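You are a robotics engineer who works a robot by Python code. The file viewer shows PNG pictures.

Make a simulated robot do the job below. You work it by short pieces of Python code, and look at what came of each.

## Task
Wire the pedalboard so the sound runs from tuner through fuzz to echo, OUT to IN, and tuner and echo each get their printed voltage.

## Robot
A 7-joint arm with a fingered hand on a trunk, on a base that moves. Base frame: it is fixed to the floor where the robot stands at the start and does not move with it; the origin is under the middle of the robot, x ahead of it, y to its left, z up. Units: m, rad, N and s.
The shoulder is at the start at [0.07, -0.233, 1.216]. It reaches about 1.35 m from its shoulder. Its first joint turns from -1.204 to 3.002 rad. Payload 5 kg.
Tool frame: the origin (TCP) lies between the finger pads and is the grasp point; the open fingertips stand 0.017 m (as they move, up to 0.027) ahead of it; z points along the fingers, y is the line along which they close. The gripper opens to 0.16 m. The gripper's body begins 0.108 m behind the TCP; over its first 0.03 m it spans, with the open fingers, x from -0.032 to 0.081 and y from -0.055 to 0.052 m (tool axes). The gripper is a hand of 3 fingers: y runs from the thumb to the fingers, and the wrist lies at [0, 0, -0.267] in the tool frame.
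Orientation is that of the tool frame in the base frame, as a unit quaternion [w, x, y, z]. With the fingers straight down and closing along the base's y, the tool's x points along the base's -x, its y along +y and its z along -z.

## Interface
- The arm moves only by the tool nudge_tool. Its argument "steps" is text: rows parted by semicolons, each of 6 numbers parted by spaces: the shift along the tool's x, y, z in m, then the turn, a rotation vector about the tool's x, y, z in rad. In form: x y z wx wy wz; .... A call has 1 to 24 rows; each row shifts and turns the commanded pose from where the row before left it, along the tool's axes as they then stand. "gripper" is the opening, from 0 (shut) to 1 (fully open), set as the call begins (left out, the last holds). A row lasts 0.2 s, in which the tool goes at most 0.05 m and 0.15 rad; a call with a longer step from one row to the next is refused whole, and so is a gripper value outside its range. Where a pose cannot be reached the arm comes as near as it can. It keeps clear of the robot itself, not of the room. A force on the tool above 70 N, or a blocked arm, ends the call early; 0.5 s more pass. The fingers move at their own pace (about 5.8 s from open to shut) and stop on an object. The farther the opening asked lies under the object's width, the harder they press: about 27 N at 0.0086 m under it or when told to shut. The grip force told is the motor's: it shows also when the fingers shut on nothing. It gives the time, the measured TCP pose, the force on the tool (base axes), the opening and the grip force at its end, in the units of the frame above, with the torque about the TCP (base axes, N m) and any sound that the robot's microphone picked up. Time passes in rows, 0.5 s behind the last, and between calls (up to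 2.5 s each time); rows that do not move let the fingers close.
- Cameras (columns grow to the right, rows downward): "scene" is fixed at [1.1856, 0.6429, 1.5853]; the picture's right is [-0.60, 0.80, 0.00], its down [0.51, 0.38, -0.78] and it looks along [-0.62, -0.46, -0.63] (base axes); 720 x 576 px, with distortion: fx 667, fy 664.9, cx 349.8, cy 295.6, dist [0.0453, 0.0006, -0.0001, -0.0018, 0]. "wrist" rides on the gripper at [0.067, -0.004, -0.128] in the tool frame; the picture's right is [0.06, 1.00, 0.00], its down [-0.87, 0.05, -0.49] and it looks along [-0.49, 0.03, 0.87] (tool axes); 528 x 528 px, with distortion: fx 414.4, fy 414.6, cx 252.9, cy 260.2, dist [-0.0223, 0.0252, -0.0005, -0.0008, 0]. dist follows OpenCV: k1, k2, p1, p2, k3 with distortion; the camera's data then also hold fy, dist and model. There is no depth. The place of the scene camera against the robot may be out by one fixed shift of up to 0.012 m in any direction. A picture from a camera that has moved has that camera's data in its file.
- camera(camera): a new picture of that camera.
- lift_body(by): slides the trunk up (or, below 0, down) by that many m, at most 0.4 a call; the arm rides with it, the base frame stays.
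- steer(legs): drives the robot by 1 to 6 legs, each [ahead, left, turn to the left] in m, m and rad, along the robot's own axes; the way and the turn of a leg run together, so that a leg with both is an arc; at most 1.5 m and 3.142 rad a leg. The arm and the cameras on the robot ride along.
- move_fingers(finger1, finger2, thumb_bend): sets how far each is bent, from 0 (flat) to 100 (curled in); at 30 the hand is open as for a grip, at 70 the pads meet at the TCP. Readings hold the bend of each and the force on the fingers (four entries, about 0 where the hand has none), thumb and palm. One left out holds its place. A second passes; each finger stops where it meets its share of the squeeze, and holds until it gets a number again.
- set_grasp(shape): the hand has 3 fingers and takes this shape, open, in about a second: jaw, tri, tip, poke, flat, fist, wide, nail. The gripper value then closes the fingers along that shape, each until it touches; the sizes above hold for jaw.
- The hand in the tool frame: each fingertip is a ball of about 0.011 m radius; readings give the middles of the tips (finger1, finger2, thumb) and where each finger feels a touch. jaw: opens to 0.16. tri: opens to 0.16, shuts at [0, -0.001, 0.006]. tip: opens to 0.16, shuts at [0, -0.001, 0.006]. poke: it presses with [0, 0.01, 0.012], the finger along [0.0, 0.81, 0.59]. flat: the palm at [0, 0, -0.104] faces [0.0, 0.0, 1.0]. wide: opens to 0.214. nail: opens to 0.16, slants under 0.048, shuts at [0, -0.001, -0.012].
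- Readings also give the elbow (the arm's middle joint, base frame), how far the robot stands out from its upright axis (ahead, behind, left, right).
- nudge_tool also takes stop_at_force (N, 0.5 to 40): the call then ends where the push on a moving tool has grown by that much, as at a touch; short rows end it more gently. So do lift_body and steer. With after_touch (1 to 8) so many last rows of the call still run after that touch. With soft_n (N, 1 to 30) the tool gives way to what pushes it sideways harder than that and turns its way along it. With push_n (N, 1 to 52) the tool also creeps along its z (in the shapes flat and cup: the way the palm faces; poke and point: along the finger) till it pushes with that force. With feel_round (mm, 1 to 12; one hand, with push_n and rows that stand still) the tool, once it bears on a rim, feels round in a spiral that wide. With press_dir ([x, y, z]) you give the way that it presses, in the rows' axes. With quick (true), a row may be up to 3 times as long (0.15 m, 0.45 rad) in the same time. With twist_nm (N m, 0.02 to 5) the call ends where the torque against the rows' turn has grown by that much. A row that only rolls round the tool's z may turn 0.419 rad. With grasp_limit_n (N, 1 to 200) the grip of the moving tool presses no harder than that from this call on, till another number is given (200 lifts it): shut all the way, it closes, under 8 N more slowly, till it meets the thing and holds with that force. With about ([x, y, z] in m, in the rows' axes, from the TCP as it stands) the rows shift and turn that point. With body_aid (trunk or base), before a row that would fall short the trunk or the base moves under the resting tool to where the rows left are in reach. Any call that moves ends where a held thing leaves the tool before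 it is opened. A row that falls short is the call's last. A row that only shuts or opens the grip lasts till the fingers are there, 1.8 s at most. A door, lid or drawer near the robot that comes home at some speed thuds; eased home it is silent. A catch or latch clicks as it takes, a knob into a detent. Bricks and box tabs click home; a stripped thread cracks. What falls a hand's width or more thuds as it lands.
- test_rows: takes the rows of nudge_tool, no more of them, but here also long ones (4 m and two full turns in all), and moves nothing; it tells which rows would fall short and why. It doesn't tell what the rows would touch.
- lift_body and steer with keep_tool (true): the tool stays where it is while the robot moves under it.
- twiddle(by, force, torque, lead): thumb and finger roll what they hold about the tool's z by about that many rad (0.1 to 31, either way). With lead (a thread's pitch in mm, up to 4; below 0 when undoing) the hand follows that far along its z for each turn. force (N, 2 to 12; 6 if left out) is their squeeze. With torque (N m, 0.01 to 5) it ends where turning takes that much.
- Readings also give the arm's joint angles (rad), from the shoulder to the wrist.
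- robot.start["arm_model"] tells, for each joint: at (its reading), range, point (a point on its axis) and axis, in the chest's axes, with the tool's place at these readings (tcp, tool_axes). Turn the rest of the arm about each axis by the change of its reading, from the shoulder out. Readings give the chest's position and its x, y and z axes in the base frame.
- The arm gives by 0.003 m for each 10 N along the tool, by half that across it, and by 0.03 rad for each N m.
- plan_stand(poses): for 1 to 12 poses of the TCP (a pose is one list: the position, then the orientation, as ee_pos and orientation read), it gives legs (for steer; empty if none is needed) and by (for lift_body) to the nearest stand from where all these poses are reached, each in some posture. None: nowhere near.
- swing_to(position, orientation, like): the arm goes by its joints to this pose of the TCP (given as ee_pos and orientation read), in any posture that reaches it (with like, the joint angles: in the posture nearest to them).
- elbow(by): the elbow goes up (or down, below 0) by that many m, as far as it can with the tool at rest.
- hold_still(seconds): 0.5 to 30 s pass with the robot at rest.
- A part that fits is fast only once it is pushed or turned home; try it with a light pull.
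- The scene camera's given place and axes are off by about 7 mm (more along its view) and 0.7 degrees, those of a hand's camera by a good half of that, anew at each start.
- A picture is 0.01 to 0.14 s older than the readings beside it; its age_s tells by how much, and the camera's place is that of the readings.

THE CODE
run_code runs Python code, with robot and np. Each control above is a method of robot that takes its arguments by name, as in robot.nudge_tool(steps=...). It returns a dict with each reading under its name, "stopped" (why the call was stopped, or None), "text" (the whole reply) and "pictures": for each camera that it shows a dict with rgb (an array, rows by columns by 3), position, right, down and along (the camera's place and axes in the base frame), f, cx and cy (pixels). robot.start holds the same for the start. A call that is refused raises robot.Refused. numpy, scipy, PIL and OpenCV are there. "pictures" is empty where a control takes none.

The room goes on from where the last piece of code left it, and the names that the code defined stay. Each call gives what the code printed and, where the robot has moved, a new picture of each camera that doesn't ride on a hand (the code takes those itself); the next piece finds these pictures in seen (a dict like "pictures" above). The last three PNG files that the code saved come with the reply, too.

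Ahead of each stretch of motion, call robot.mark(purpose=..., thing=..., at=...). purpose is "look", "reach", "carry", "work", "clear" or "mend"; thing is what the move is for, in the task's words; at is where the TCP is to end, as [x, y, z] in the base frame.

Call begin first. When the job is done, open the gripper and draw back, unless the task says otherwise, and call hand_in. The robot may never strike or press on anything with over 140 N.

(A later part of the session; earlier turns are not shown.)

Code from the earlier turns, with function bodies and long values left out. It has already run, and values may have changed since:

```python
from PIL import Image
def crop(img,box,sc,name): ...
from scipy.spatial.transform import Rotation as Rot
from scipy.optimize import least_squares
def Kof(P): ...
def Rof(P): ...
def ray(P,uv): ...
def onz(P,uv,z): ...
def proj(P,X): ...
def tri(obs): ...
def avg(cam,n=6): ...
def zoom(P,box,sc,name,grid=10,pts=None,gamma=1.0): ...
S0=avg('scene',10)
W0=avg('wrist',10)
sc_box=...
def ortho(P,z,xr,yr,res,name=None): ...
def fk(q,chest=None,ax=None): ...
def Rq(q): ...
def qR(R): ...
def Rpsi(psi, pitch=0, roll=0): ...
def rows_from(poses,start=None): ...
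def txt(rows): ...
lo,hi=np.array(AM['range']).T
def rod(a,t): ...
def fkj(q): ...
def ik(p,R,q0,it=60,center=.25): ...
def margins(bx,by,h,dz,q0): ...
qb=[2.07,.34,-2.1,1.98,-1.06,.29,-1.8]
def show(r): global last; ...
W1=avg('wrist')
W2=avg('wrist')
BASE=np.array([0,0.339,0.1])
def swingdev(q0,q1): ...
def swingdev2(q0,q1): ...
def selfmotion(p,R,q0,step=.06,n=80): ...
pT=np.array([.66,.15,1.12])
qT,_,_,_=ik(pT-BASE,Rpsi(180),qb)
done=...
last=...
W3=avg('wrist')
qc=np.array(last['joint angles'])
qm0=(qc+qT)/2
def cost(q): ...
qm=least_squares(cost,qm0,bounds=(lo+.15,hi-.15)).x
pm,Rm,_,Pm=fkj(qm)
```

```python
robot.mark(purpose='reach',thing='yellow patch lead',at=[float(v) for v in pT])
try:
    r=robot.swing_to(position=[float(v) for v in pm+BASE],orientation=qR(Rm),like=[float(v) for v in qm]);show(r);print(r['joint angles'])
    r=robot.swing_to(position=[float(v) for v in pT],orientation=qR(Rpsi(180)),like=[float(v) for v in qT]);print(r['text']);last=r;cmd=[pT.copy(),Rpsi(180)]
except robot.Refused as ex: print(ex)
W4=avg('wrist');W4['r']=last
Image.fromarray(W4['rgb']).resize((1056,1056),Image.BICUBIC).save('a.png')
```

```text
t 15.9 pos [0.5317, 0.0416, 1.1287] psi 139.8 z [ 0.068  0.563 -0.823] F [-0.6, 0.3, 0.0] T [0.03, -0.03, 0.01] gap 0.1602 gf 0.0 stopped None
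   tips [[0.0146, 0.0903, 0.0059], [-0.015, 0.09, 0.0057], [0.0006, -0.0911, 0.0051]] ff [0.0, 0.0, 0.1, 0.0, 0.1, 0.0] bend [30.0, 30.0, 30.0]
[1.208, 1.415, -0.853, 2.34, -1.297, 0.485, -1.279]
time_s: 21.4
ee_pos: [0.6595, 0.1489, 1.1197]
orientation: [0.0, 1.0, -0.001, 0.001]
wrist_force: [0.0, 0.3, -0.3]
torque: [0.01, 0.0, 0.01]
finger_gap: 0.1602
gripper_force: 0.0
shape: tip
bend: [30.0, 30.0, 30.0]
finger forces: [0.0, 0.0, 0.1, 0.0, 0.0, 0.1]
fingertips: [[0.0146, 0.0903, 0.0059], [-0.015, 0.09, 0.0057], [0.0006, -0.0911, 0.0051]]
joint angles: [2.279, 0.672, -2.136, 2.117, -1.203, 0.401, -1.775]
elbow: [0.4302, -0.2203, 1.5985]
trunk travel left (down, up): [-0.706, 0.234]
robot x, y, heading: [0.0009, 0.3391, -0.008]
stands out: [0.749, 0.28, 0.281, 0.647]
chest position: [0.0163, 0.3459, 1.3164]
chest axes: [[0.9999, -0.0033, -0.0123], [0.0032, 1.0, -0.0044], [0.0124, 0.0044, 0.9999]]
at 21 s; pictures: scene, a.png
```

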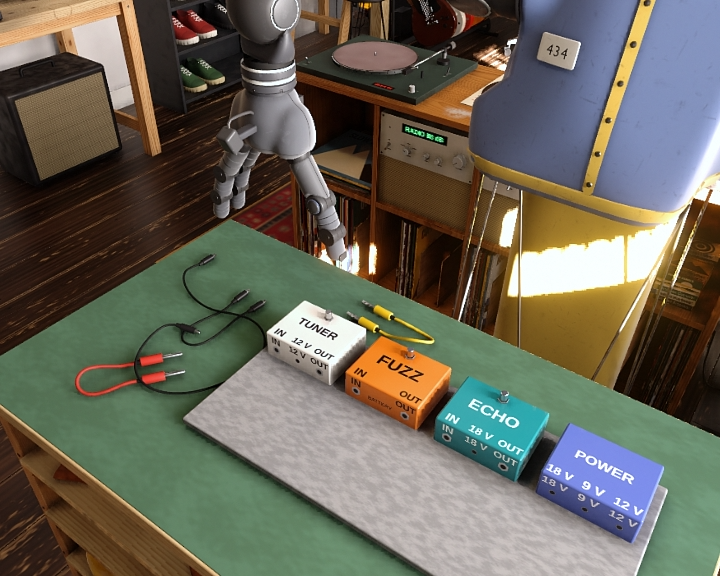

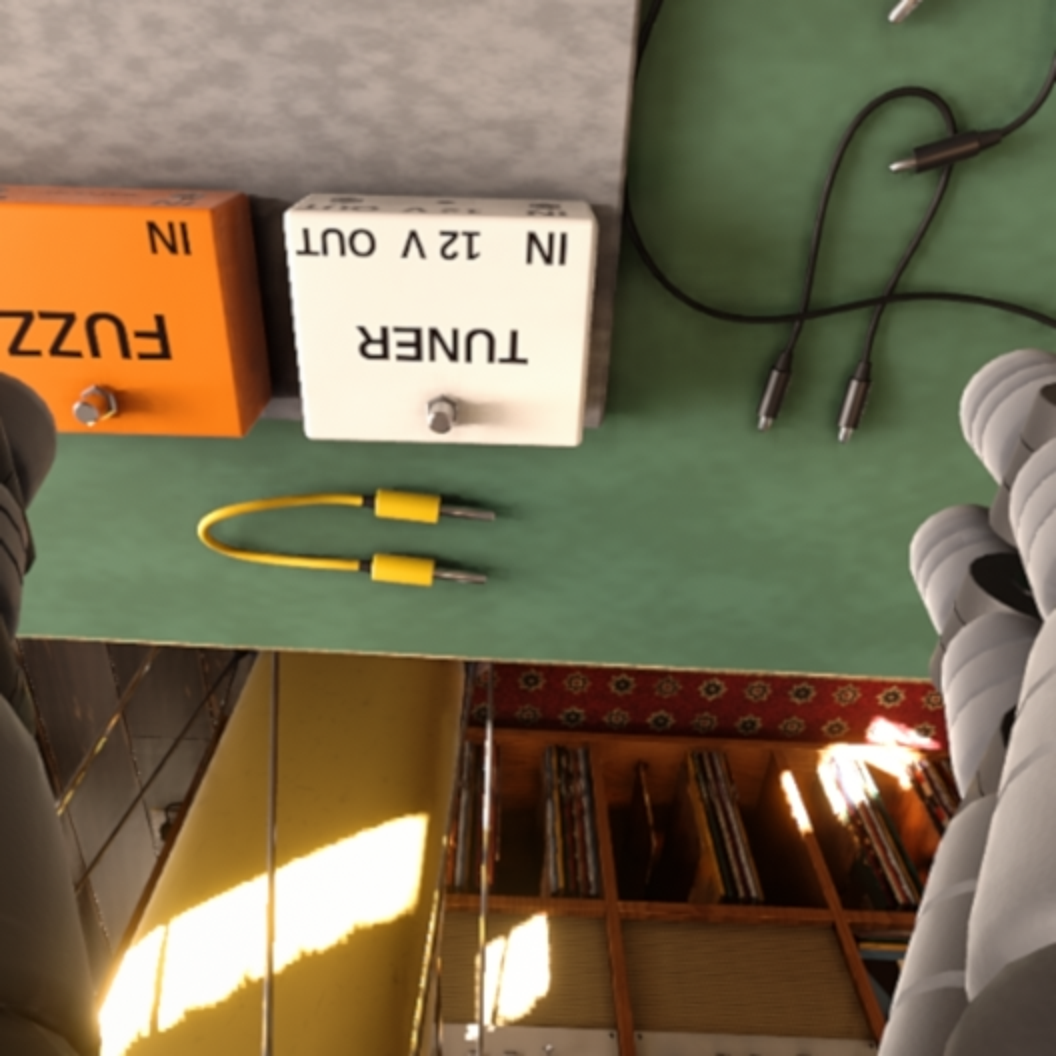

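```python
W0['r']=robot.start
def h(U,V): return ((U-.5)/2,(V-.5)/2)
VIEWS={'S0':S0,'W0':W0,'W1':W1,'W2':W2,'W3':W3,'W4':W4}
OBS={'W0':{'L1':(501.2,35.5),'tab':(343.5,374.5)},
'W1':dict(L1=h(266,29),S1=h(535,147),S2=h(618,158),L2=h(537,394),R1=h(558,482),R2=h(609,519),Y2=h(919,44),TA=h(806,411),TD=h(850,212),bFL=h(711,623),bBL=h(790,172),tab=h(222,729),swT=h(982,260)),
'W2':dict(L1=h(311,32),S1=h(530,130),S2=h(598,138),L2=h(532,339),R1=h(550,416),R2=h(593,450),Y2=h(842,46),TA=h(752,347),TB=h(947,353),TC=h(995,186),TD=h(779,180),bFL=h(683,541),bBL=h(737,150),tab=h(258,644),swT=h(887,217)),
'W3':dict(TA=h(438,181),TB=h(452,372),TC=h(607,393),TD=h(628,193),Y2=h(757,232),Y1=h(831,248),bFL=h(182,86),bBL=h(664,126),swT=h(581,312)),
'W4':dict(TA=h(598,220),TB=h(285,211),TC=h(306,438),TD=h(581,445),Y2=h(495,516),Y1=h(487,579),S1=h(844,441),S2=h(764,429),L2=h(890,167),swT=h(440,421),swF=h(86,412),FD=h(244,436),FA=h(212,208)),
'S0':dict(L1=(215,255),S1=(249.8,289.5),S2=(265.3,300.7),L2=(199.3,332.4),R1=(182.3,353.4),R2=(185,371),Y1=(361.8,300.3),Y2=(346.3,311.8),TA=(266.5,331),TB=(329.5,364.5),TC=(365.5,328.5),TD=(304.5,299.5),bFL=(183,418.5),swT=(328,310.8),swF=(410,348.8),FA=(345,371.5),FD=(381,335))}
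def corr(P,x):
    # x: 6 numbers in camera axes
    Q=dict(P);R=Rof(P);U,_,Vt=np.linalg.svd(R);R=U@Vt
    Q['position']=np.array(P['position'])+R@x[:3];R=R@Rot.from_rotvec(x[3:6]).as_matrix();Q['right'],Q['down'],Q['along']=R.T;return Q
def BA():
    names=sorted({k for o in OBS.values() for k in o});X0=np.array([tri([(VIEWS[v],o[k]) for v,o in OBS.items() if k in o])[0] for k in names])
    wv=[v for v in OBS if v[0]=='W']
    def f(x):
        X=x[12+6*len(wv):].reshape(-1,3);out=[x[:3]/.004,x[3:6]/.007,x[6:9]/.009,x[9:12]/.012]
        for v,o in OBS.items():
            if v[0]=='W':
                d=x[12+6*wv.index(v):][:6];P=corr(VIEWS[v],x[:6]+d);out+=[d[:3]/.0005,d[3:]/.0015]
            else: P=corr(VIEWS[v],x[6:12])
            out.append((proj(P,X[[names.index(k) for k in o]])-np.array(list(o.values()))).ravel()/.6)
        return np.concatenate(out)
    s=least_squares(f,np.r_[np.zeros(12+6*len(wv)),X0.ravel()],loss='soft_l1',x_scale=.001)
    sd=np.sqrt(np.diag(np.linalg.inv(s.jac.T@s.jac)))
    print('rms',np.sqrt(np.mean(s.fun**2)),'\nwrist',s.x[:6],sd[:6],'\nscene',s.x[6:12],sd[6:12])
    return s.x[:6],s.x[6:12],dict(zip(names,s.x[12+6*len(wv):].reshape(-1,3)))
xw,xs,PTS=BA()
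for k,v in PTS.items(): print(k,v)
for v in VIEWS:
    if v[0]=='W':
        P=VIEWS[v];R=Rq(P['r']['orientation']);print(v,R.T@(P['position']-P['r']['ee_pos']),R.T@P['along'],R.T@P['right'])
zoom(W4,(165,235,260,305),13,'a.png')
zoom(W4,(435,55,515,100),15,'b.png',gamma=.7)
```

```text
rms 0.6655439333512021 
wrist [ 0.0005  0.0029  0.0033 -0.0022 -0.0079  0.0025] [0.0014 0.0019 0.0027 0.0031 0.0032 0.003 ] 
scene [ 0.0017  0.0053 -0.0059  0.0014  0.0083 -0.0014] [0.0046 0.0056 0.0056 0.0049 0.0043 0.0047]
FA [0.6662 0.2602 0.9216]
FD [0.5741 0.2577 0.9214]
L1 [ 0.5213 -0.1473  0.8634]
L2 [ 0.6893 -0.0117  0.8647]
R1 [0.7418 0.0041 0.8679]
R2 [0.7652 0.0364 0.868 ]
S1 [ 0.5638 -0.0218  0.8682]
S2 [0.5667 0.0184 0.8653]
TA [0.6696 0.1169 0.9222]
TB [0.6667 0.2335 0.9214]
TC [0.5742 0.2312 0.9202]
TD [0.5772 0.1139 0.9201]
Y1 [0.4725 0.1514 0.8692]
Y2 [0.5118 0.1486 0.8688]
bBL [0.5682 0.1022 0.8659]
bFL [0.8333 0.1084 0.8746]
swF [0.5877 0.3155 0.9363]
swT [0.5913 0.1717 0.9345]
tab [ 0.9616 -0.2205  0.8563]
W0 [ 0.0647 -0.0038 -0.1267] [-0.4905  0.0327  0.8708] [ 0.0634  0.998  -0.002 ]
W1 [ 0.0663 -0.0042 -0.1268] [-0.4921  0.0312  0.87  ] [ 0.0625  0.9981 -0.0005]
W2 [ 0.0656 -0.0044 -0.1265] [-0.4913  0.0319  0.8704] [ 0.0626  0.9981 -0.0013]
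W3 [ 0.066  -0.0047 -0.1278] [-0.49    0.031   0.8711] [0.064  0.9979 0.0005]
W4 [ 0.0678 -0.0033 -0.1267] [-0.4931  0.0287  0.8695] [0.0619 0.9981 0.0023]
at 21 s; pictures: a.png, b.png
```

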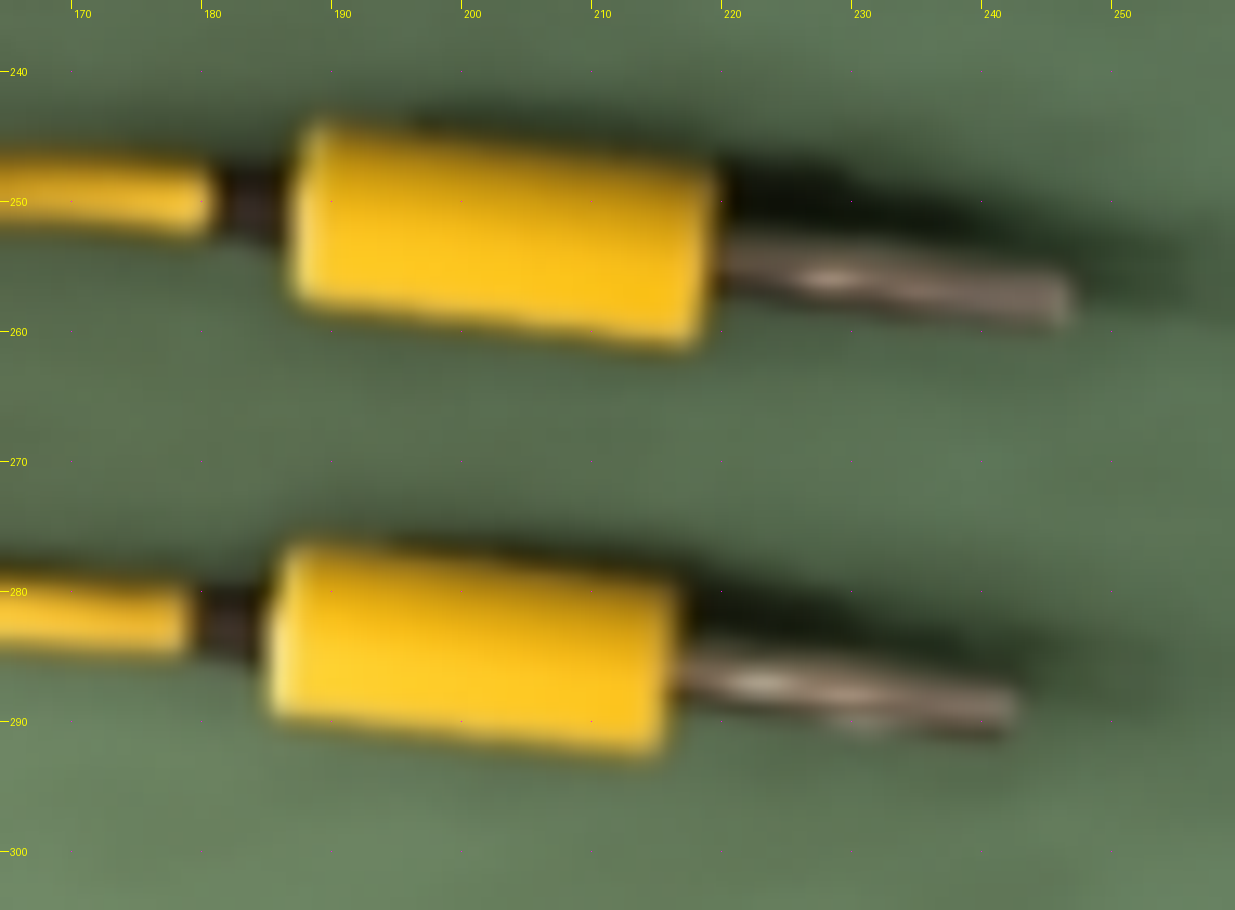

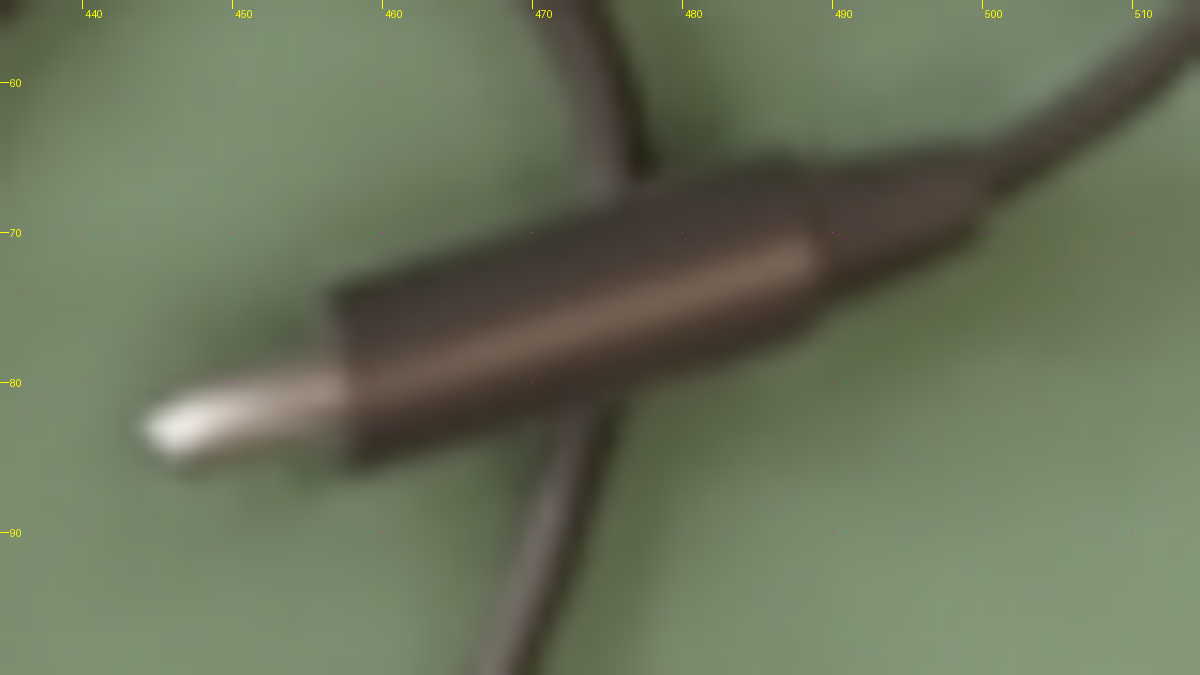

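```python
from scipy.spatial.transform import Slerp
from scipy.ndimage import gaussian_filter1d
def path(way,v=.035,w=.12,ease=True,smooth=.03,nmin=2):
    # way: list of (pos,R). Rounded corners, eased ends. Gives poses, one for each row.
    P=[cmd[0]]+[np.array(p,float) for p,R in way];Rs=[cmd[1]]+[R for p,R in way]
    d=[max(np.linalg.norm(P[i+1]-P[i])/v,Rot.from_matrix(Rs[i].T@Rs[i+1]).magnitude()/w,1e-4) for i in range(len(way))]
    s=np.r_[0,np.cumsum(d)];T=s[-1];g=np.linspace(0,T,401)
    X=np.array([np.interp(g,s,[p[k] for p in P]) for k in range(3)]).T
    if len(way)>1 and smooth>0:
        E=np.vstack([2*X[0]-X[:0:-1],X,2*X[-1]-X[-2::-1]]);X=gaussian_filter1d(E,400*smooth,axis=0)[400:801]
    sl=Slerp(s,Rot.from_matrix(Rs))
    n=max(nmin,int(np.ceil(T+(2 if ease else 0))));wt=np.ones(n)
    if ease and n>=4: wt[[0,-1]]=.33;wt[[1,-2]]=.67
    u=np.clip(np.cumsum(wt)/wt.sum()*T,0,T)
    return [(np.array([np.interp(t,g,X[:,k]) for k in range(3)]),sl(t).as_matrix()) for t in u]
def sync(r=None):
    global cmd
    r=r or last;cmd=[np.array(r['ee_pos']),Rq(r['orientation'])]
def test(way):
    return robot.test_rows(steps=txt(rows_from(way)))['text'].split('\n')[0]
def go(way,gap=None,tail=0,v=.035,w=.12,ease=True,smooth=.03,nmin=2,check=True,**kw):
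    global cmd
    if check:
        t=test(way)
        if 'would fall short' in t: raise RuntimeError(t)
    ps=path(way,v,w,ease,smooth,nmin);ps+= [ps[-1]]*tail
    nc=int(np.ceil(len(ps)/24));k=int(np.ceil(len(ps)/nc))
    for i in range(0,len(ps),k):
        a=dict(kw)
        if gap is not None and i==0: a['gripper']=float(gap/.16)
        r=robot.nudge_tool(steps=txt(rows_from(ps[i:i+k])),**a);show(r)
        if r['stopped']: sync(r);return r
        cmd=[ps[i:i+k][-1][0].copy(),ps[i:i+k][-1][1].copy()]
    print('   err mm',((np.array(r['ee_pos'])-cmd[0])*1e3).round(1),'q',r['joint angles'])
    return r
SN={}
def snap(name,out='a.png',n=6):
    P=avg('wrist',n);P['r']=last;P['cmd']=[cmd[0].copy(),cmd[1].copy()];VIEWS[name]=P;SN[name]=avg('scene',n)
    if out: Image.fromarray(P['rgb']).resize((1056,1056),Image.BICUBIC).save(out)
    return corr(P,xw)
def mark(purpose,thing,at): robot.mark(purpose=purpose,thing=thing,at=[float(round(v,4)) for v in at])
c=corr(W4,xw)
for uv in [(243,289.5),(216,286),(185.5,283),(247,257.5),(219,254.5),(187.5,250.7)]: print(onz(c,uv,.8685))
for uv in [(444,83.5),(457.5,80),(489,70.5),(500,67)]: print(onz(c,uv,.867))
way=[([.56,.19,1.06],Rpsi(225)),([.478,.205,.97],Rpsi(265))]
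print(test(way+[([.478,.205,.878],Rpsi(265))]))
mark('reach','yellow patch lead',[.478,.205,.878])
go(way,gap=.03,v=.03,w=.075,tail=1)
c=snap('W5')
```

```text
[0.4718 0.1515 0.8685]
[0.4746 0.181  0.8685]
[0.4765 0.214  0.8685]
[0.512  0.1491 0.8685]
[0.5138 0.1782 0.8685]
[0.5164 0.2108 0.8685]
[ 0.6891 -0.0095  0.867 ]
[ 0.6924 -0.02    0.867 ]
[ 0.701 -0.044  0.867]
[ 0.704  -0.0522  0.867 ]
every row is in reach
t 26.9 pos [0.4789, 0.205, 0.9694] psi -94.9 z [-0.002 -0.004 -1.   ] F [0.2, -0.7, 0.0] T [0.01, -0.03, 0.0] gap 0.0304 gf 0.0 stopped None
   tips [[0.0156, 0.0253, 0.0064], [-0.0147, 0.0251, 0.0052], [0.0001, -0.0273, 0.0048]] ff [0.0, 0.0, 0.1, 0.0, 0.0, 0.2] bend [63.0, 63.0, 62.0]
    {"joints allow a turn about the tool's z of": [5.76, -0.175]}
   err mm [ 0.9  0.  -0.6] q [2.108, 0.557, -2.183, 2.505, -1.035, 0.03, -2.812]
at 27 s; pictures: scene, a.png
```

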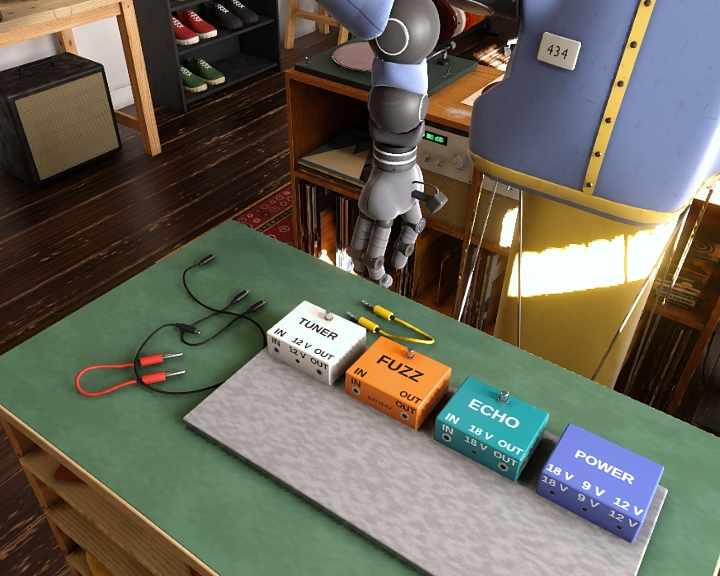

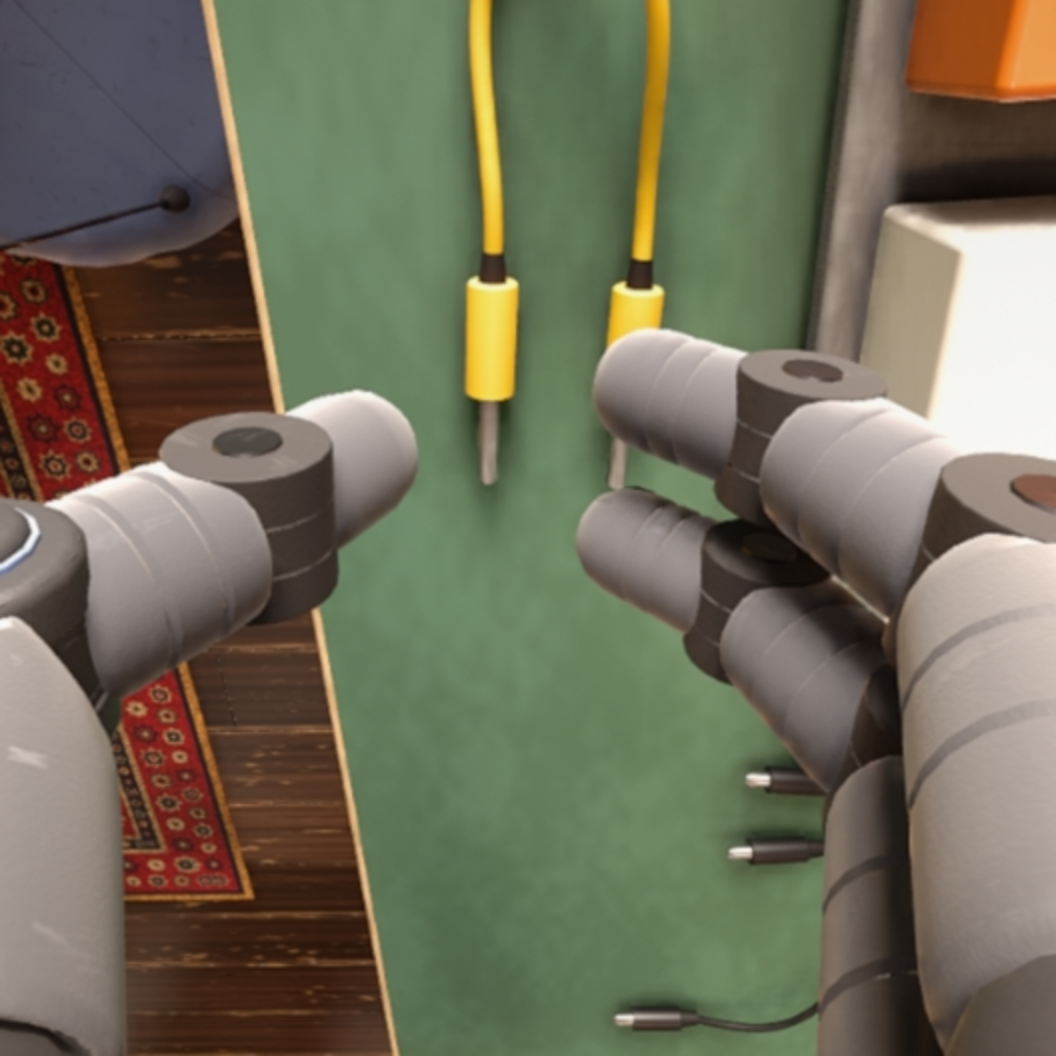

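```python
W5=VIEWS['W5']
zoom(W5,(215,115,345,255),8,'a.png')
zoom(SN['W5'],(335,195,450,345),7,'b.png')
# camera in the tool frame (mean over views)
def camtool(x=None):
    vs=[P for k,P in VIEWS.items() if k[0]=='W']
    ps=[Rq(P['r']['orientation']).T@(P['position']-P['r']['ee_pos']) for P in vs]
    R=Rot.from_matrix([Rq(P['r']['orientation']).T@Rof(P) for P in vs]).mean().as_matrix()
    Q=dict(vs[-1]);Q['position']=np.mean(ps,0);Q['right'],Q['down'],Q['along']=R.T
    return Q if x is None else corr(Q,x)
CT=camtool(xw);print(CT['position'])
def onx(P,uv,x):
    o,d=ray(P,uv); return o+d*(x-o[0])/d[0]
print('thumb dip',onx(CT,h(247,441),.012),'f1 dip',onx(CT,h(812,371),.027),'f1 pip',onx(CT,h(1045,490),.029))
print(proj(CT,[[.015,.0257,.006],[-.015,.0257,.006],[0,-.0267,.005]]))
zoom(W5,(130,150,390,330),5,'c.png',pts=proj(CT,[[.015,.0257,.006],[-.015,.0257,.006],[0,-.0267,.005],[.015,.0147,.006],[-.015,.0147,.006],[0,-.0157,.005]]))
```

```text
[ 0.0622 -0.0033 -0.1253]
thumb dip [ 0.012  -0.0379 -0.0179] f1 dip [ 0.027   0.0394 -0.0181] f1 pip [ 0.029   0.0494 -0.0556]
[[333.868  192.9254]
 [321.4974 269.939 ]
 [177.4188 226.555 ]]
at 27 s; pictures: a.png, b.png, c.png
```

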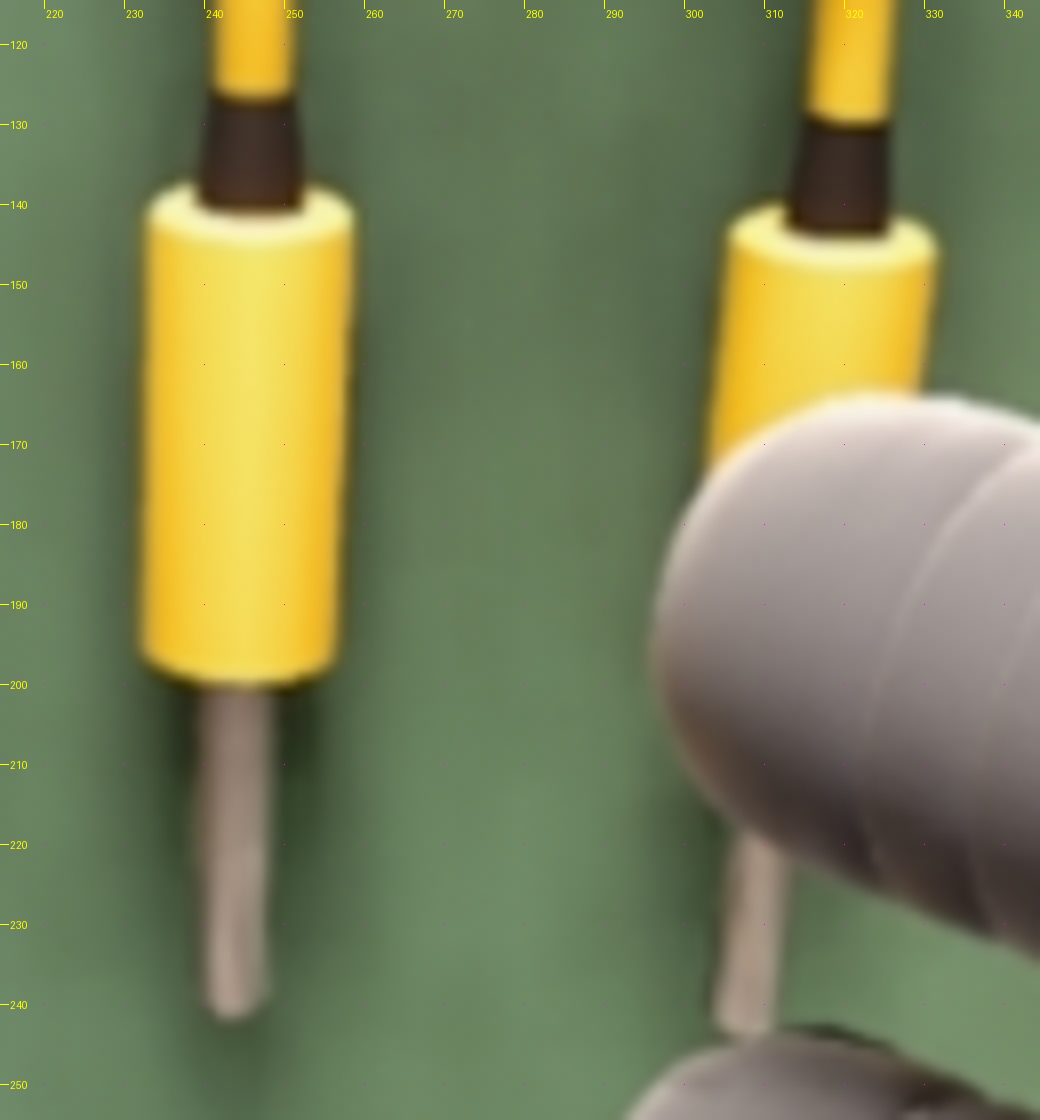

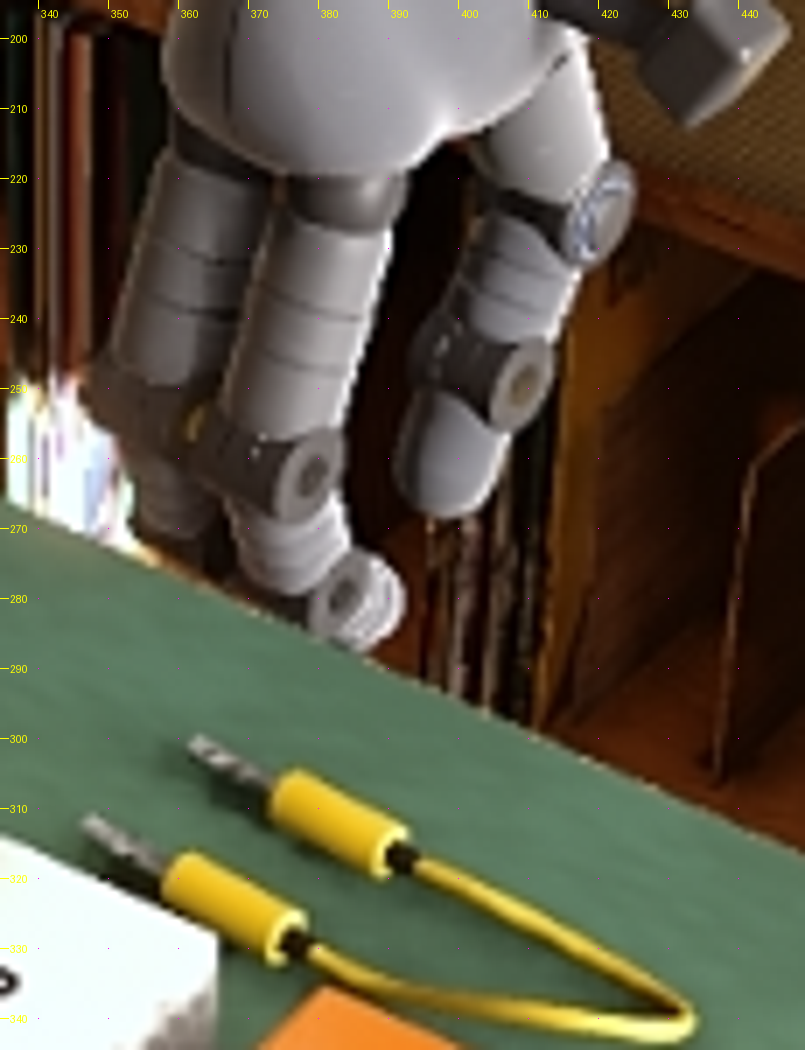

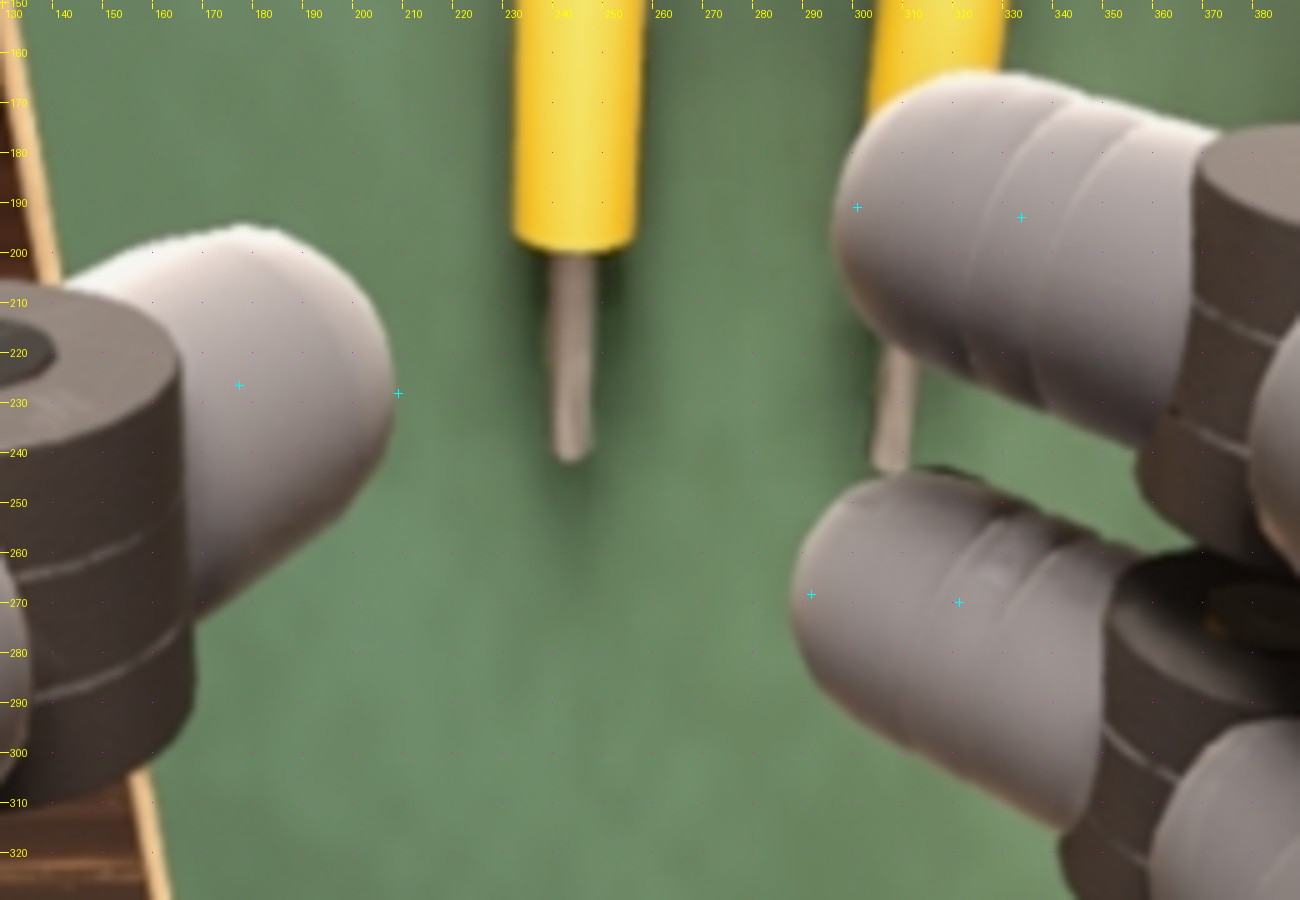

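```python
OBS['W5']=dict(Y1=(243.8,240.5),Y2=(307.3,243),Y1r=(245.7,141),Y2r=(318.5,144.2),Y1f=(244.2,196),S2=h(746,779),S1=h(729,853),L1=h(615,1020),TC=h(958,250))
OBS['W4'].update(Y1r=(185.7,283),Y2r=(187.7,250.7),Y1f=(216.2,286),L2=(444,83.3))
OBS['S0'].update(Y1r=(389.7,316),Y2r=(375,328.2))
xw,xs,PTS=BA()
for k,v in PTS.items(): print(k,v)
CT=camtool(xw);print(CT['position'],proj(CT,[[.015,.0257,.006],[-.015,.0257,.006],[0,-.0267,.005]]))
c=corr(W5,xw);z=.869
A=[onz(c,uv,z) for uv in [(243.8,240.5),(244.2,196),(245.7,141),(246,125),(232.8,141),(258.7,141),(239,139.5),(252.7,139.5),(241.3,120),(251,120)]]
print(np.array(A),np.linalg.norm(np.diff(A,axis=0),axis=1),np.degrees(np.arctan2(*(A[0]-A[2])[1::-1])))
cs=corr(S0,xs)
for k,v in sc_box.items(): print(k,[onz(cs,p,.9215) for p in v['top']])
```

```text
rms 0.7332527546290469 
wrist [ 0.0018  0.0034  0.0007 -0.0029 -0.011   0.0006] [0.0013 0.0018 0.0025 0.0026 0.0031 0.0026] 
scene [ 0.0011  0.0055 -0.0159  0.0015  0.01   -0.0017] [0.0045 0.0058 0.005  0.005  0.0041 0.0044]
FA [0.6663 0.2616 0.9208]
FD [0.5731 0.2591 0.9206]
L1 [ 0.5208 -0.1483  0.8653]
L2 [ 0.6898 -0.0122  0.8638]
R1 [0.7427 0.0037 0.8671]
R2 [0.7663 0.0361 0.8671]
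S1 [ 0.5635 -0.0225  0.8675]
S2 [0.5664 0.018  0.8649]
TA [0.6697 0.117  0.9218]
TB [0.6668 0.2346 0.9204]
TC [0.5733 0.2311 0.9201]
TD [0.5767 0.1139 0.9197]
Y1 [0.4709 0.1523 0.8672]
Y1f [0.4724 0.1816 0.8664]
Y1r [0.4747 0.2141 0.8675]
Y2 [0.5107 0.1494 0.8668]
Y2r [0.5147 0.2111 0.8671]
bBL [0.5678 0.1024 0.8644]
bFL [0.835  0.1086 0.8735]
swF [0.5869 0.3175 0.9357]
swT [0.5908 0.1722 0.934 ]
tab [ 0.9612 -0.2213  0.8592]
[ 0.0631 -0.0021 -0.1279] [[330.1925 192.6691]
 [318.3491 268.4004]
 [176.7013 225.4531]]
[[0.4707 0.1538 0.869 ]
 [0.4722 0.1827 0.869 ]
 [0.4743 0.2144 0.869 ]
 [0.4748 0.2228 0.869 ]
 [0.4673 0.2146 0.869 ]
 [0.4814 0.2142 0.869 ]
 [0.4707 0.2153 0.869 ]
 [0.4782 0.2151 0.869 ]
 [0.4724 0.2255 0.869 ]
 [0.4776 0.2253 0.869 ]] [0.029  0.0317 0.0085 0.0112 0.0141 0.0107 0.0074 0.0119 0.0052] -93.39003301517768
tuner [array([0.6689, 0.1173, 0.9215]), array([0.6689, 0.2361, 0.9215]), array([0.5758, 0.2327, 0.9215]), array([0.5771, 0.1154, 0.9215])]
fuzz [array([0.6669, 0.2619, 0.9215]), array([0.6645, 0.3794, 0.9215]), array([0.5721, 0.3776, 0.9215]), array([0.5739, 0.2596, 0.9215])]
echo [array([0.6629, 0.4059, 0.9215]), array([0.6608, 0.5237, 0.9215]), array([0.5679, 0.5212, 0.9215]), array([0.5707, 0.4038, 0.9215])]
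power [array([0.6588, 0.5506, 0.9215]), array([0.6559, 0.6676, 0.9215]), array([0.5639, 0.6652, 0.9215]), array([0.5666, 0.5482, 0.9215])]
at 27 s; pictures: none, as the robot has not moved
```

```python
def grasp_pose(front,psi,a,b,delta,z):
    Rp=Rpsi(psi);p=np.array([front[0],front[1],z])+Rp[:,0]*a+Rp[:,1]*b
    return p,Rpsi(psi+delta)
pg,Rg=grasp_pose([.4724,.1816],266.4,.0238,-.0005,8.3,.877)
print(pg,test([(pg+[0,0,.016],Rg),(pg,Rg),(pg+[0,0,.08],Rpsi(268))]))
mark('reach','yellow patch lead',pg)
go([(pg+[0,0,.045],Rg),(pg+[0,0,.014],Rg)],gap=.019,v=.012,w=.04,tail=1)
c=snap('W6')
```

```text
[0.4734 0.2054 0.877 ] every row is in reach
t 29.4 pos [0.4722, 0.2049, 0.8915] psi -85.2 z [-0.006 -0.    -1.   ] F [0.0, -0.1, 0.3] T [-0.01, 0.02, 0.02] gap 0.0174 gf 0.0 stopped None
   tips [[0.0154, 0.0193, 0.0081], [-0.0149, 0.0202, 0.0079], [-0.0002, -0.0207, 0.0048]] ff [0.0, 0.0, 0.0, 0.0, 0.0, 0.0] bend [65.0, 65.0, 66.0]
    {"joints allow a turn about the tool's z of": [5.934, 0.0]}
   err mm [-1.2 -0.5  0.5] q [2.173, 0.305, -2.564, 2.466, -0.639, -0.138, -3.004]
at 29 s; pictures: scene, a.png
```

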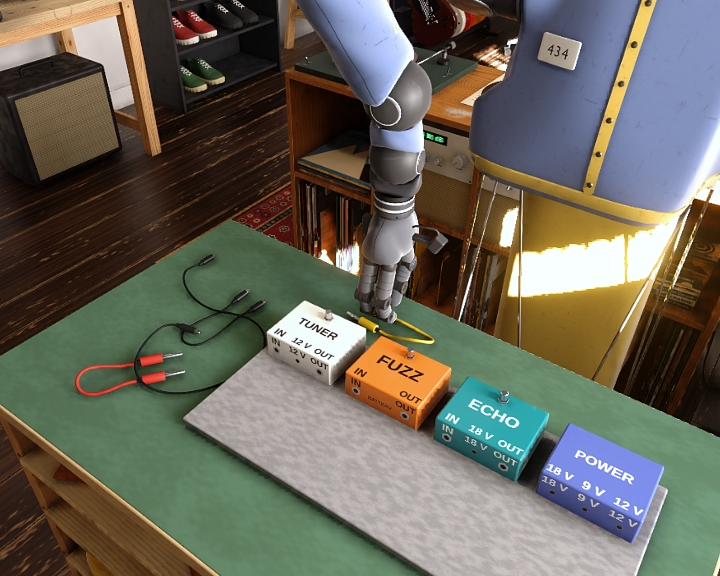

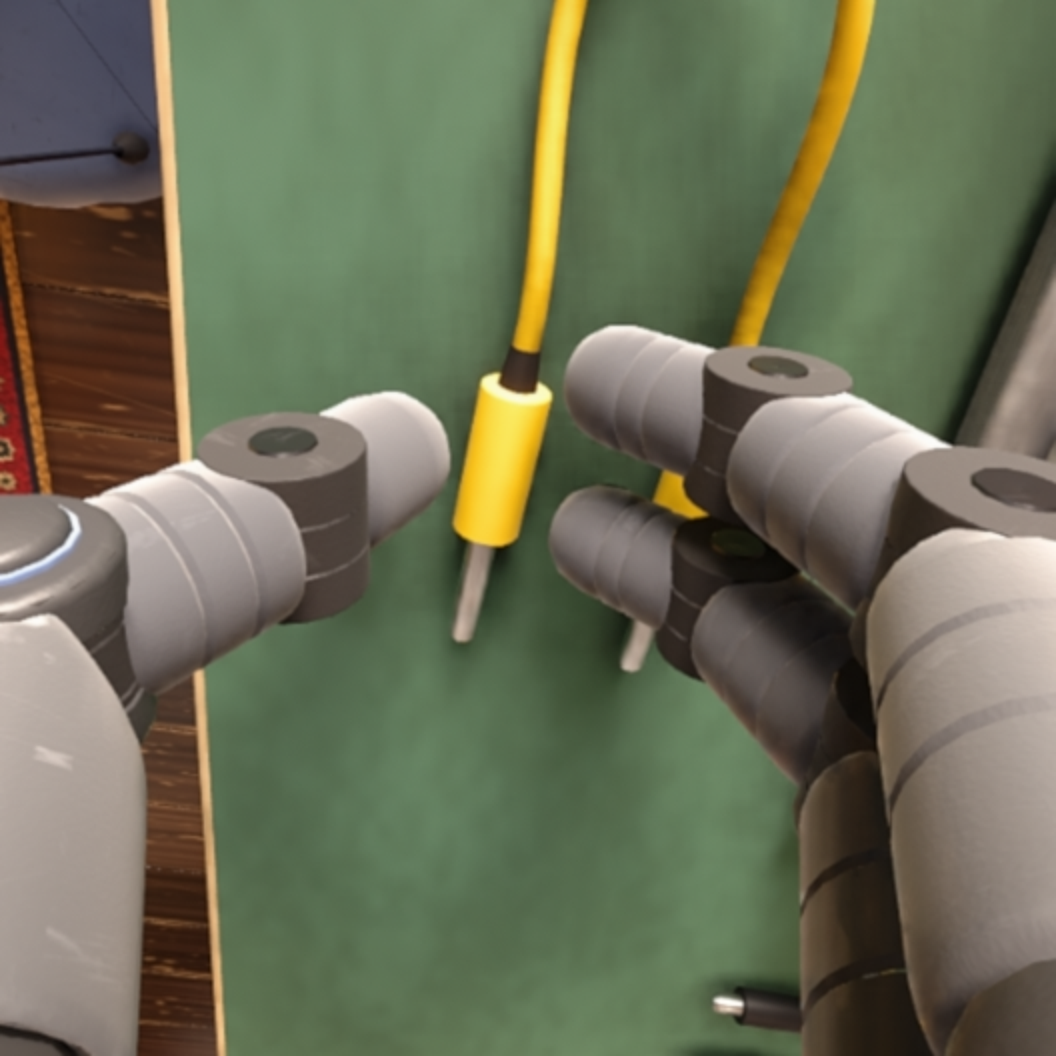

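```python
W6=VIEWS['W6']
OBS['W6']=dict(Y1=h(462,637),Y2=h(631,667),Y1r=h(516,391),Y1f=h(485,533),S2=h(713,1003))
xw,xs,PTS=BA()
for k in ('Y1','Y1f','Y1r','Y2','S2','TA'): print(k,PTS[k])
CT=camtool(xw);print(CT['position'])
c=corr(W6,xw)
def toolpose(P):
    # tool pose implied by the camera's pose
    Q=camtool();R=Rof(corr(P,np.zeros(6)))@Rof(Q).T;return np.array(P['position'])-R@Q['position'],R
tp,tR=toolpose(W6);print(tp,tR)
for k in ('Y1','Y1f','Y1r'): 
    X=onz(c,OBS['W6'][k],.8672);print(k,X,tR.T@(X-tp))
```

```text
rms 0.7392542044997384 
wrist [ 0.0024  0.003   0.0005 -0.004  -0.0119 -0.    ] [0.0012 0.0017 0.0024 0.0023 0.003  0.0024] 
scene [ 0.0009  0.0053 -0.0155  0.0017  0.01   -0.002 ] [0.0045 0.0057 0.0047 0.0051 0.0041 0.0044]
Y1 [0.471  0.1522 0.8671]
Y1f [0.4727 0.1813 0.8681]
Y1r [0.4748 0.2136 0.8683]
Y2 [0.5109 0.1492 0.867 ]
S2 [0.5664 0.0178 0.8654]
TA [0.6697 0.1169 0.9222]
[ 0.0637 -0.0014 -0.1277]
[0.4731 0.206  0.8909] [[-0.0807  0.9967 -0.0039]
 [ 0.9967  0.0807  0.0002]
 [ 0.0005 -0.0039 -1.    ]]
Y1 [0.4709 0.1519 0.8672] [-0.0537 -0.0065  0.0237]
Y1f [0.4727 0.1801 0.8672] [-0.0258 -0.0024  0.0237]
Y1r [0.4747 0.2125 0.8672] [0.0063 0.0022 0.0237]
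at 29 s; pictures: none, as the robot has not moved
```

```python
r=go([(pg+[0,-.0007,-.002],Rg)],v=.002,stop_at_force=2.5,ease=False);print(r['text'])
c=snap('W7');print(toolpose(VIEWS['W7']))
```

```text
t 31.7 pos [0.4735, 0.2063, 0.8794] psi -85.3 z [-0.007 -0.002 -1.   ] F [0.4, -0.8, 0.6] T [-0.03, 0.0, 0.01] gap 0.0174 gf 0.0 stopped stopped in row 9: the force on the tool changed by as much as was asked; the commanded pose now lies on the row's line, as far along as the tool got
   tips [[0.0154, 0.0193, 0.0081], [-0.0149, 0.0202, 0.0079], [0.0001, -0.022, 0.005]] ff [0.0, 0.0, 0.0, 0.1, 0.0, 0.0] bend [65.0, 65.0, 66.0]
    {"joints allow a turn about the tool's z of": [5.934, 0.0], 'stopped in row 9': "the force on the tool changed by as much as was asked; the commanded pose now lies on the row's line, as far along as the tool got"}
time_s: 31.7
ee_pos: [0.4735, 0.2063, 0.8794]
orientation: [-0.002, 0.678, 0.736, -0.003]
wrist_force: [0.4, -0.8, 0.6]
torque: [-0.03, 0.0, 0.01]
finger_gap: 0.0174
gripper_force: 0.0
shape: tip
bend: [65.0, 65.0, 66.0]
finger forces: [0.0, 0.0, 0.0, 0.1, 0.0, 0.0]
fingertips: [[0.0154, 0.0193, 0.0081], [-0.0149, 0.0202, 0.0079], [0.0001, -0.022, 0.005]]
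joint angles: [2.147, 0.3, -2.566, 2.457, -0.639, -0.157, -3.007]
elbow: [0.5414, -0.0417, 1.5838]
joints allow a turn about the tool's z of: [5.934, 0.0]
trunk travel left (down, up): [-0.706, 0.234]
robot x, y, heading: [0.0009, 0.3391, -0.008]
stands out: [0.644, 0.28, 0.281, 0.463]
chest position: [0.0148, 0.3454, 1.317]
chest axes: [[0.9999, -0.0033, -0.0123], [0.0032, 1.0, -0.0053], [0.0124, 0.0053, 0.9999]]
stopped in row 9: the force on the tool changed by as much as was asked; the commanded pose now lies on the row's line, as far along as the tool got
(array([0.4727, 0.2064, 0.8789]), array([[-0.0825,  0.9966, -0.0047],
       [ 0.9966,  0.0825, -0.0014],
       [-0.001 , -0.0048, -1.    ]]))
at 32 s; pictures: scene, a.png
```

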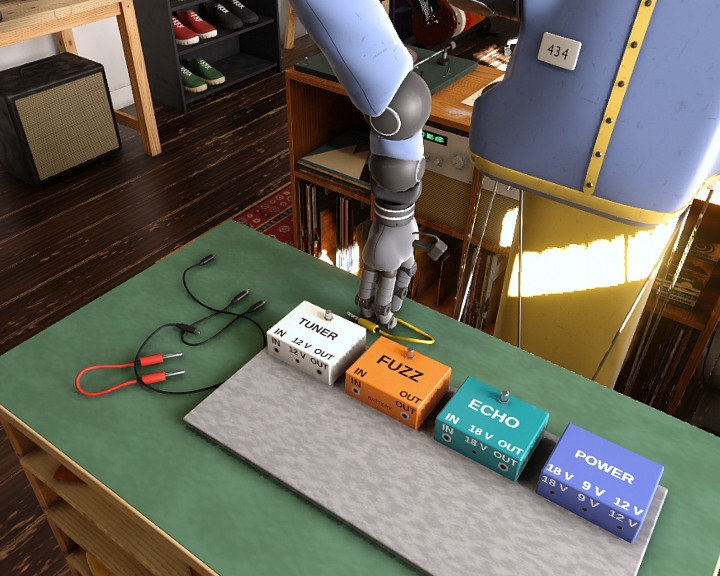

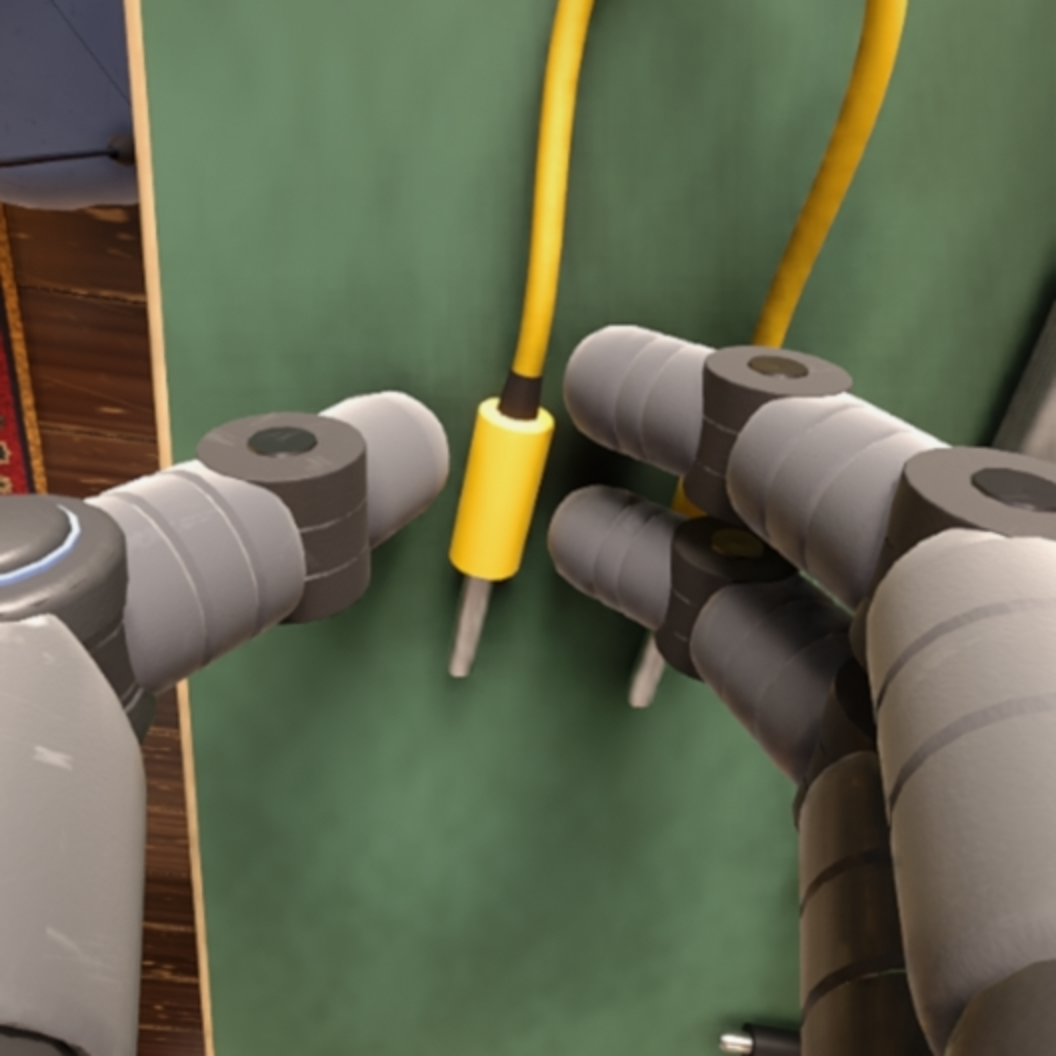

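```python
def grip(gap,n=2,**kw):
    r=robot.nudge_tool(steps='; '.join(['0 0 0 0 0 0']*n),gripper=float(gap/.16),**kw);show(r);return r
r=grip(0,n=3,grasp_limit_n=14);print(r['text'])
c=snap('W8');print(toolpose(VIEWS['W8']))
```

```text
t 33.8 pos [0.4721, 0.2059, 0.88] psi -85.9 z [-0.001 -0.007 -1.   ] F [0.2, 0.3, 1.4] T [-0.01, 0.03, 0.01] gap 0.0018 gf 4.9 stopped None
   tips [[0.0147, 0.012, 0.0068], [-0.0149, 0.0132, 0.0072], [0.0005, -0.0153, 0.0061]] ff [1.8, 3.3, 0.0, 0.1, 7.4, 0.0] bend [69.0, 69.0, 69.0]
    {'mean force': [0.02, 0.11, 0.77], 'touch': [[0.0152, 0.0053, 0.0107], [-0.0138, 0.0054, 0.0105], [0.0, -0.007, 0.0116]], "joints allow a turn about the tool's z of": [5.934, 0.0]}
time_s: 33.8
ee_pos: [0.4721, 0.2059, 0.88]
orientation: [0.002, 0.681, 0.732, -0.003]
wrist_force: [0.2, 0.3, 1.4]
mean force: [0.02, 0.11, 0.77]
torque: [-0.01, 0.03, 0.01]
finger_gap: 0.0018
gripper_force: 4.9
shape: tip
bend: [69.0, 69.0, 69.0]
finger forces: [1.8, 3.3, 0.0, 0.1, 7.4, 0.0]
fingertips: [[0.0147, 0.012, 0.0068], [-0.0149, 0.0132, 0.0072], [0.0005, -0.0153, 0.0061]]
touch: [[0.0152, 0.0053, 0.0107], [-0.0138, 0.0054, 0.0105], [0.0, -0.007, 0.0116]]
joint angles: [2.147, 0.295, -2.566, 2.457, -0.644, -0.159, -2.991]
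elbow: [0.5433, -0.0363, 1.5884]
joints allow a turn about the tool's z of: [5.934, 0.0]
trunk travel left (down, up): [-0.706, 0.234]
robot x, y, heading: [0.0009, 0.3391, -0.008]
stands out: [0.644, 0.28, 0.281, 0.46]
chest position: [0.0172, 0.347, 1.318]
chest axes: [[0.9999, -0.0033, -0.0122], [0.0032, 1.0, -0.0055], [0.0122, 0.0055, 0.9999]]
(array([0.473 , 0.2054, 0.8802]), array([[-0.0729,  0.9973, -0.0022],
       [ 0.9973,  0.0729, -0.0068],
       [-0.0067, -0.0027, -1.    ]]))
at 34 s; pictures: scene, a.png
```

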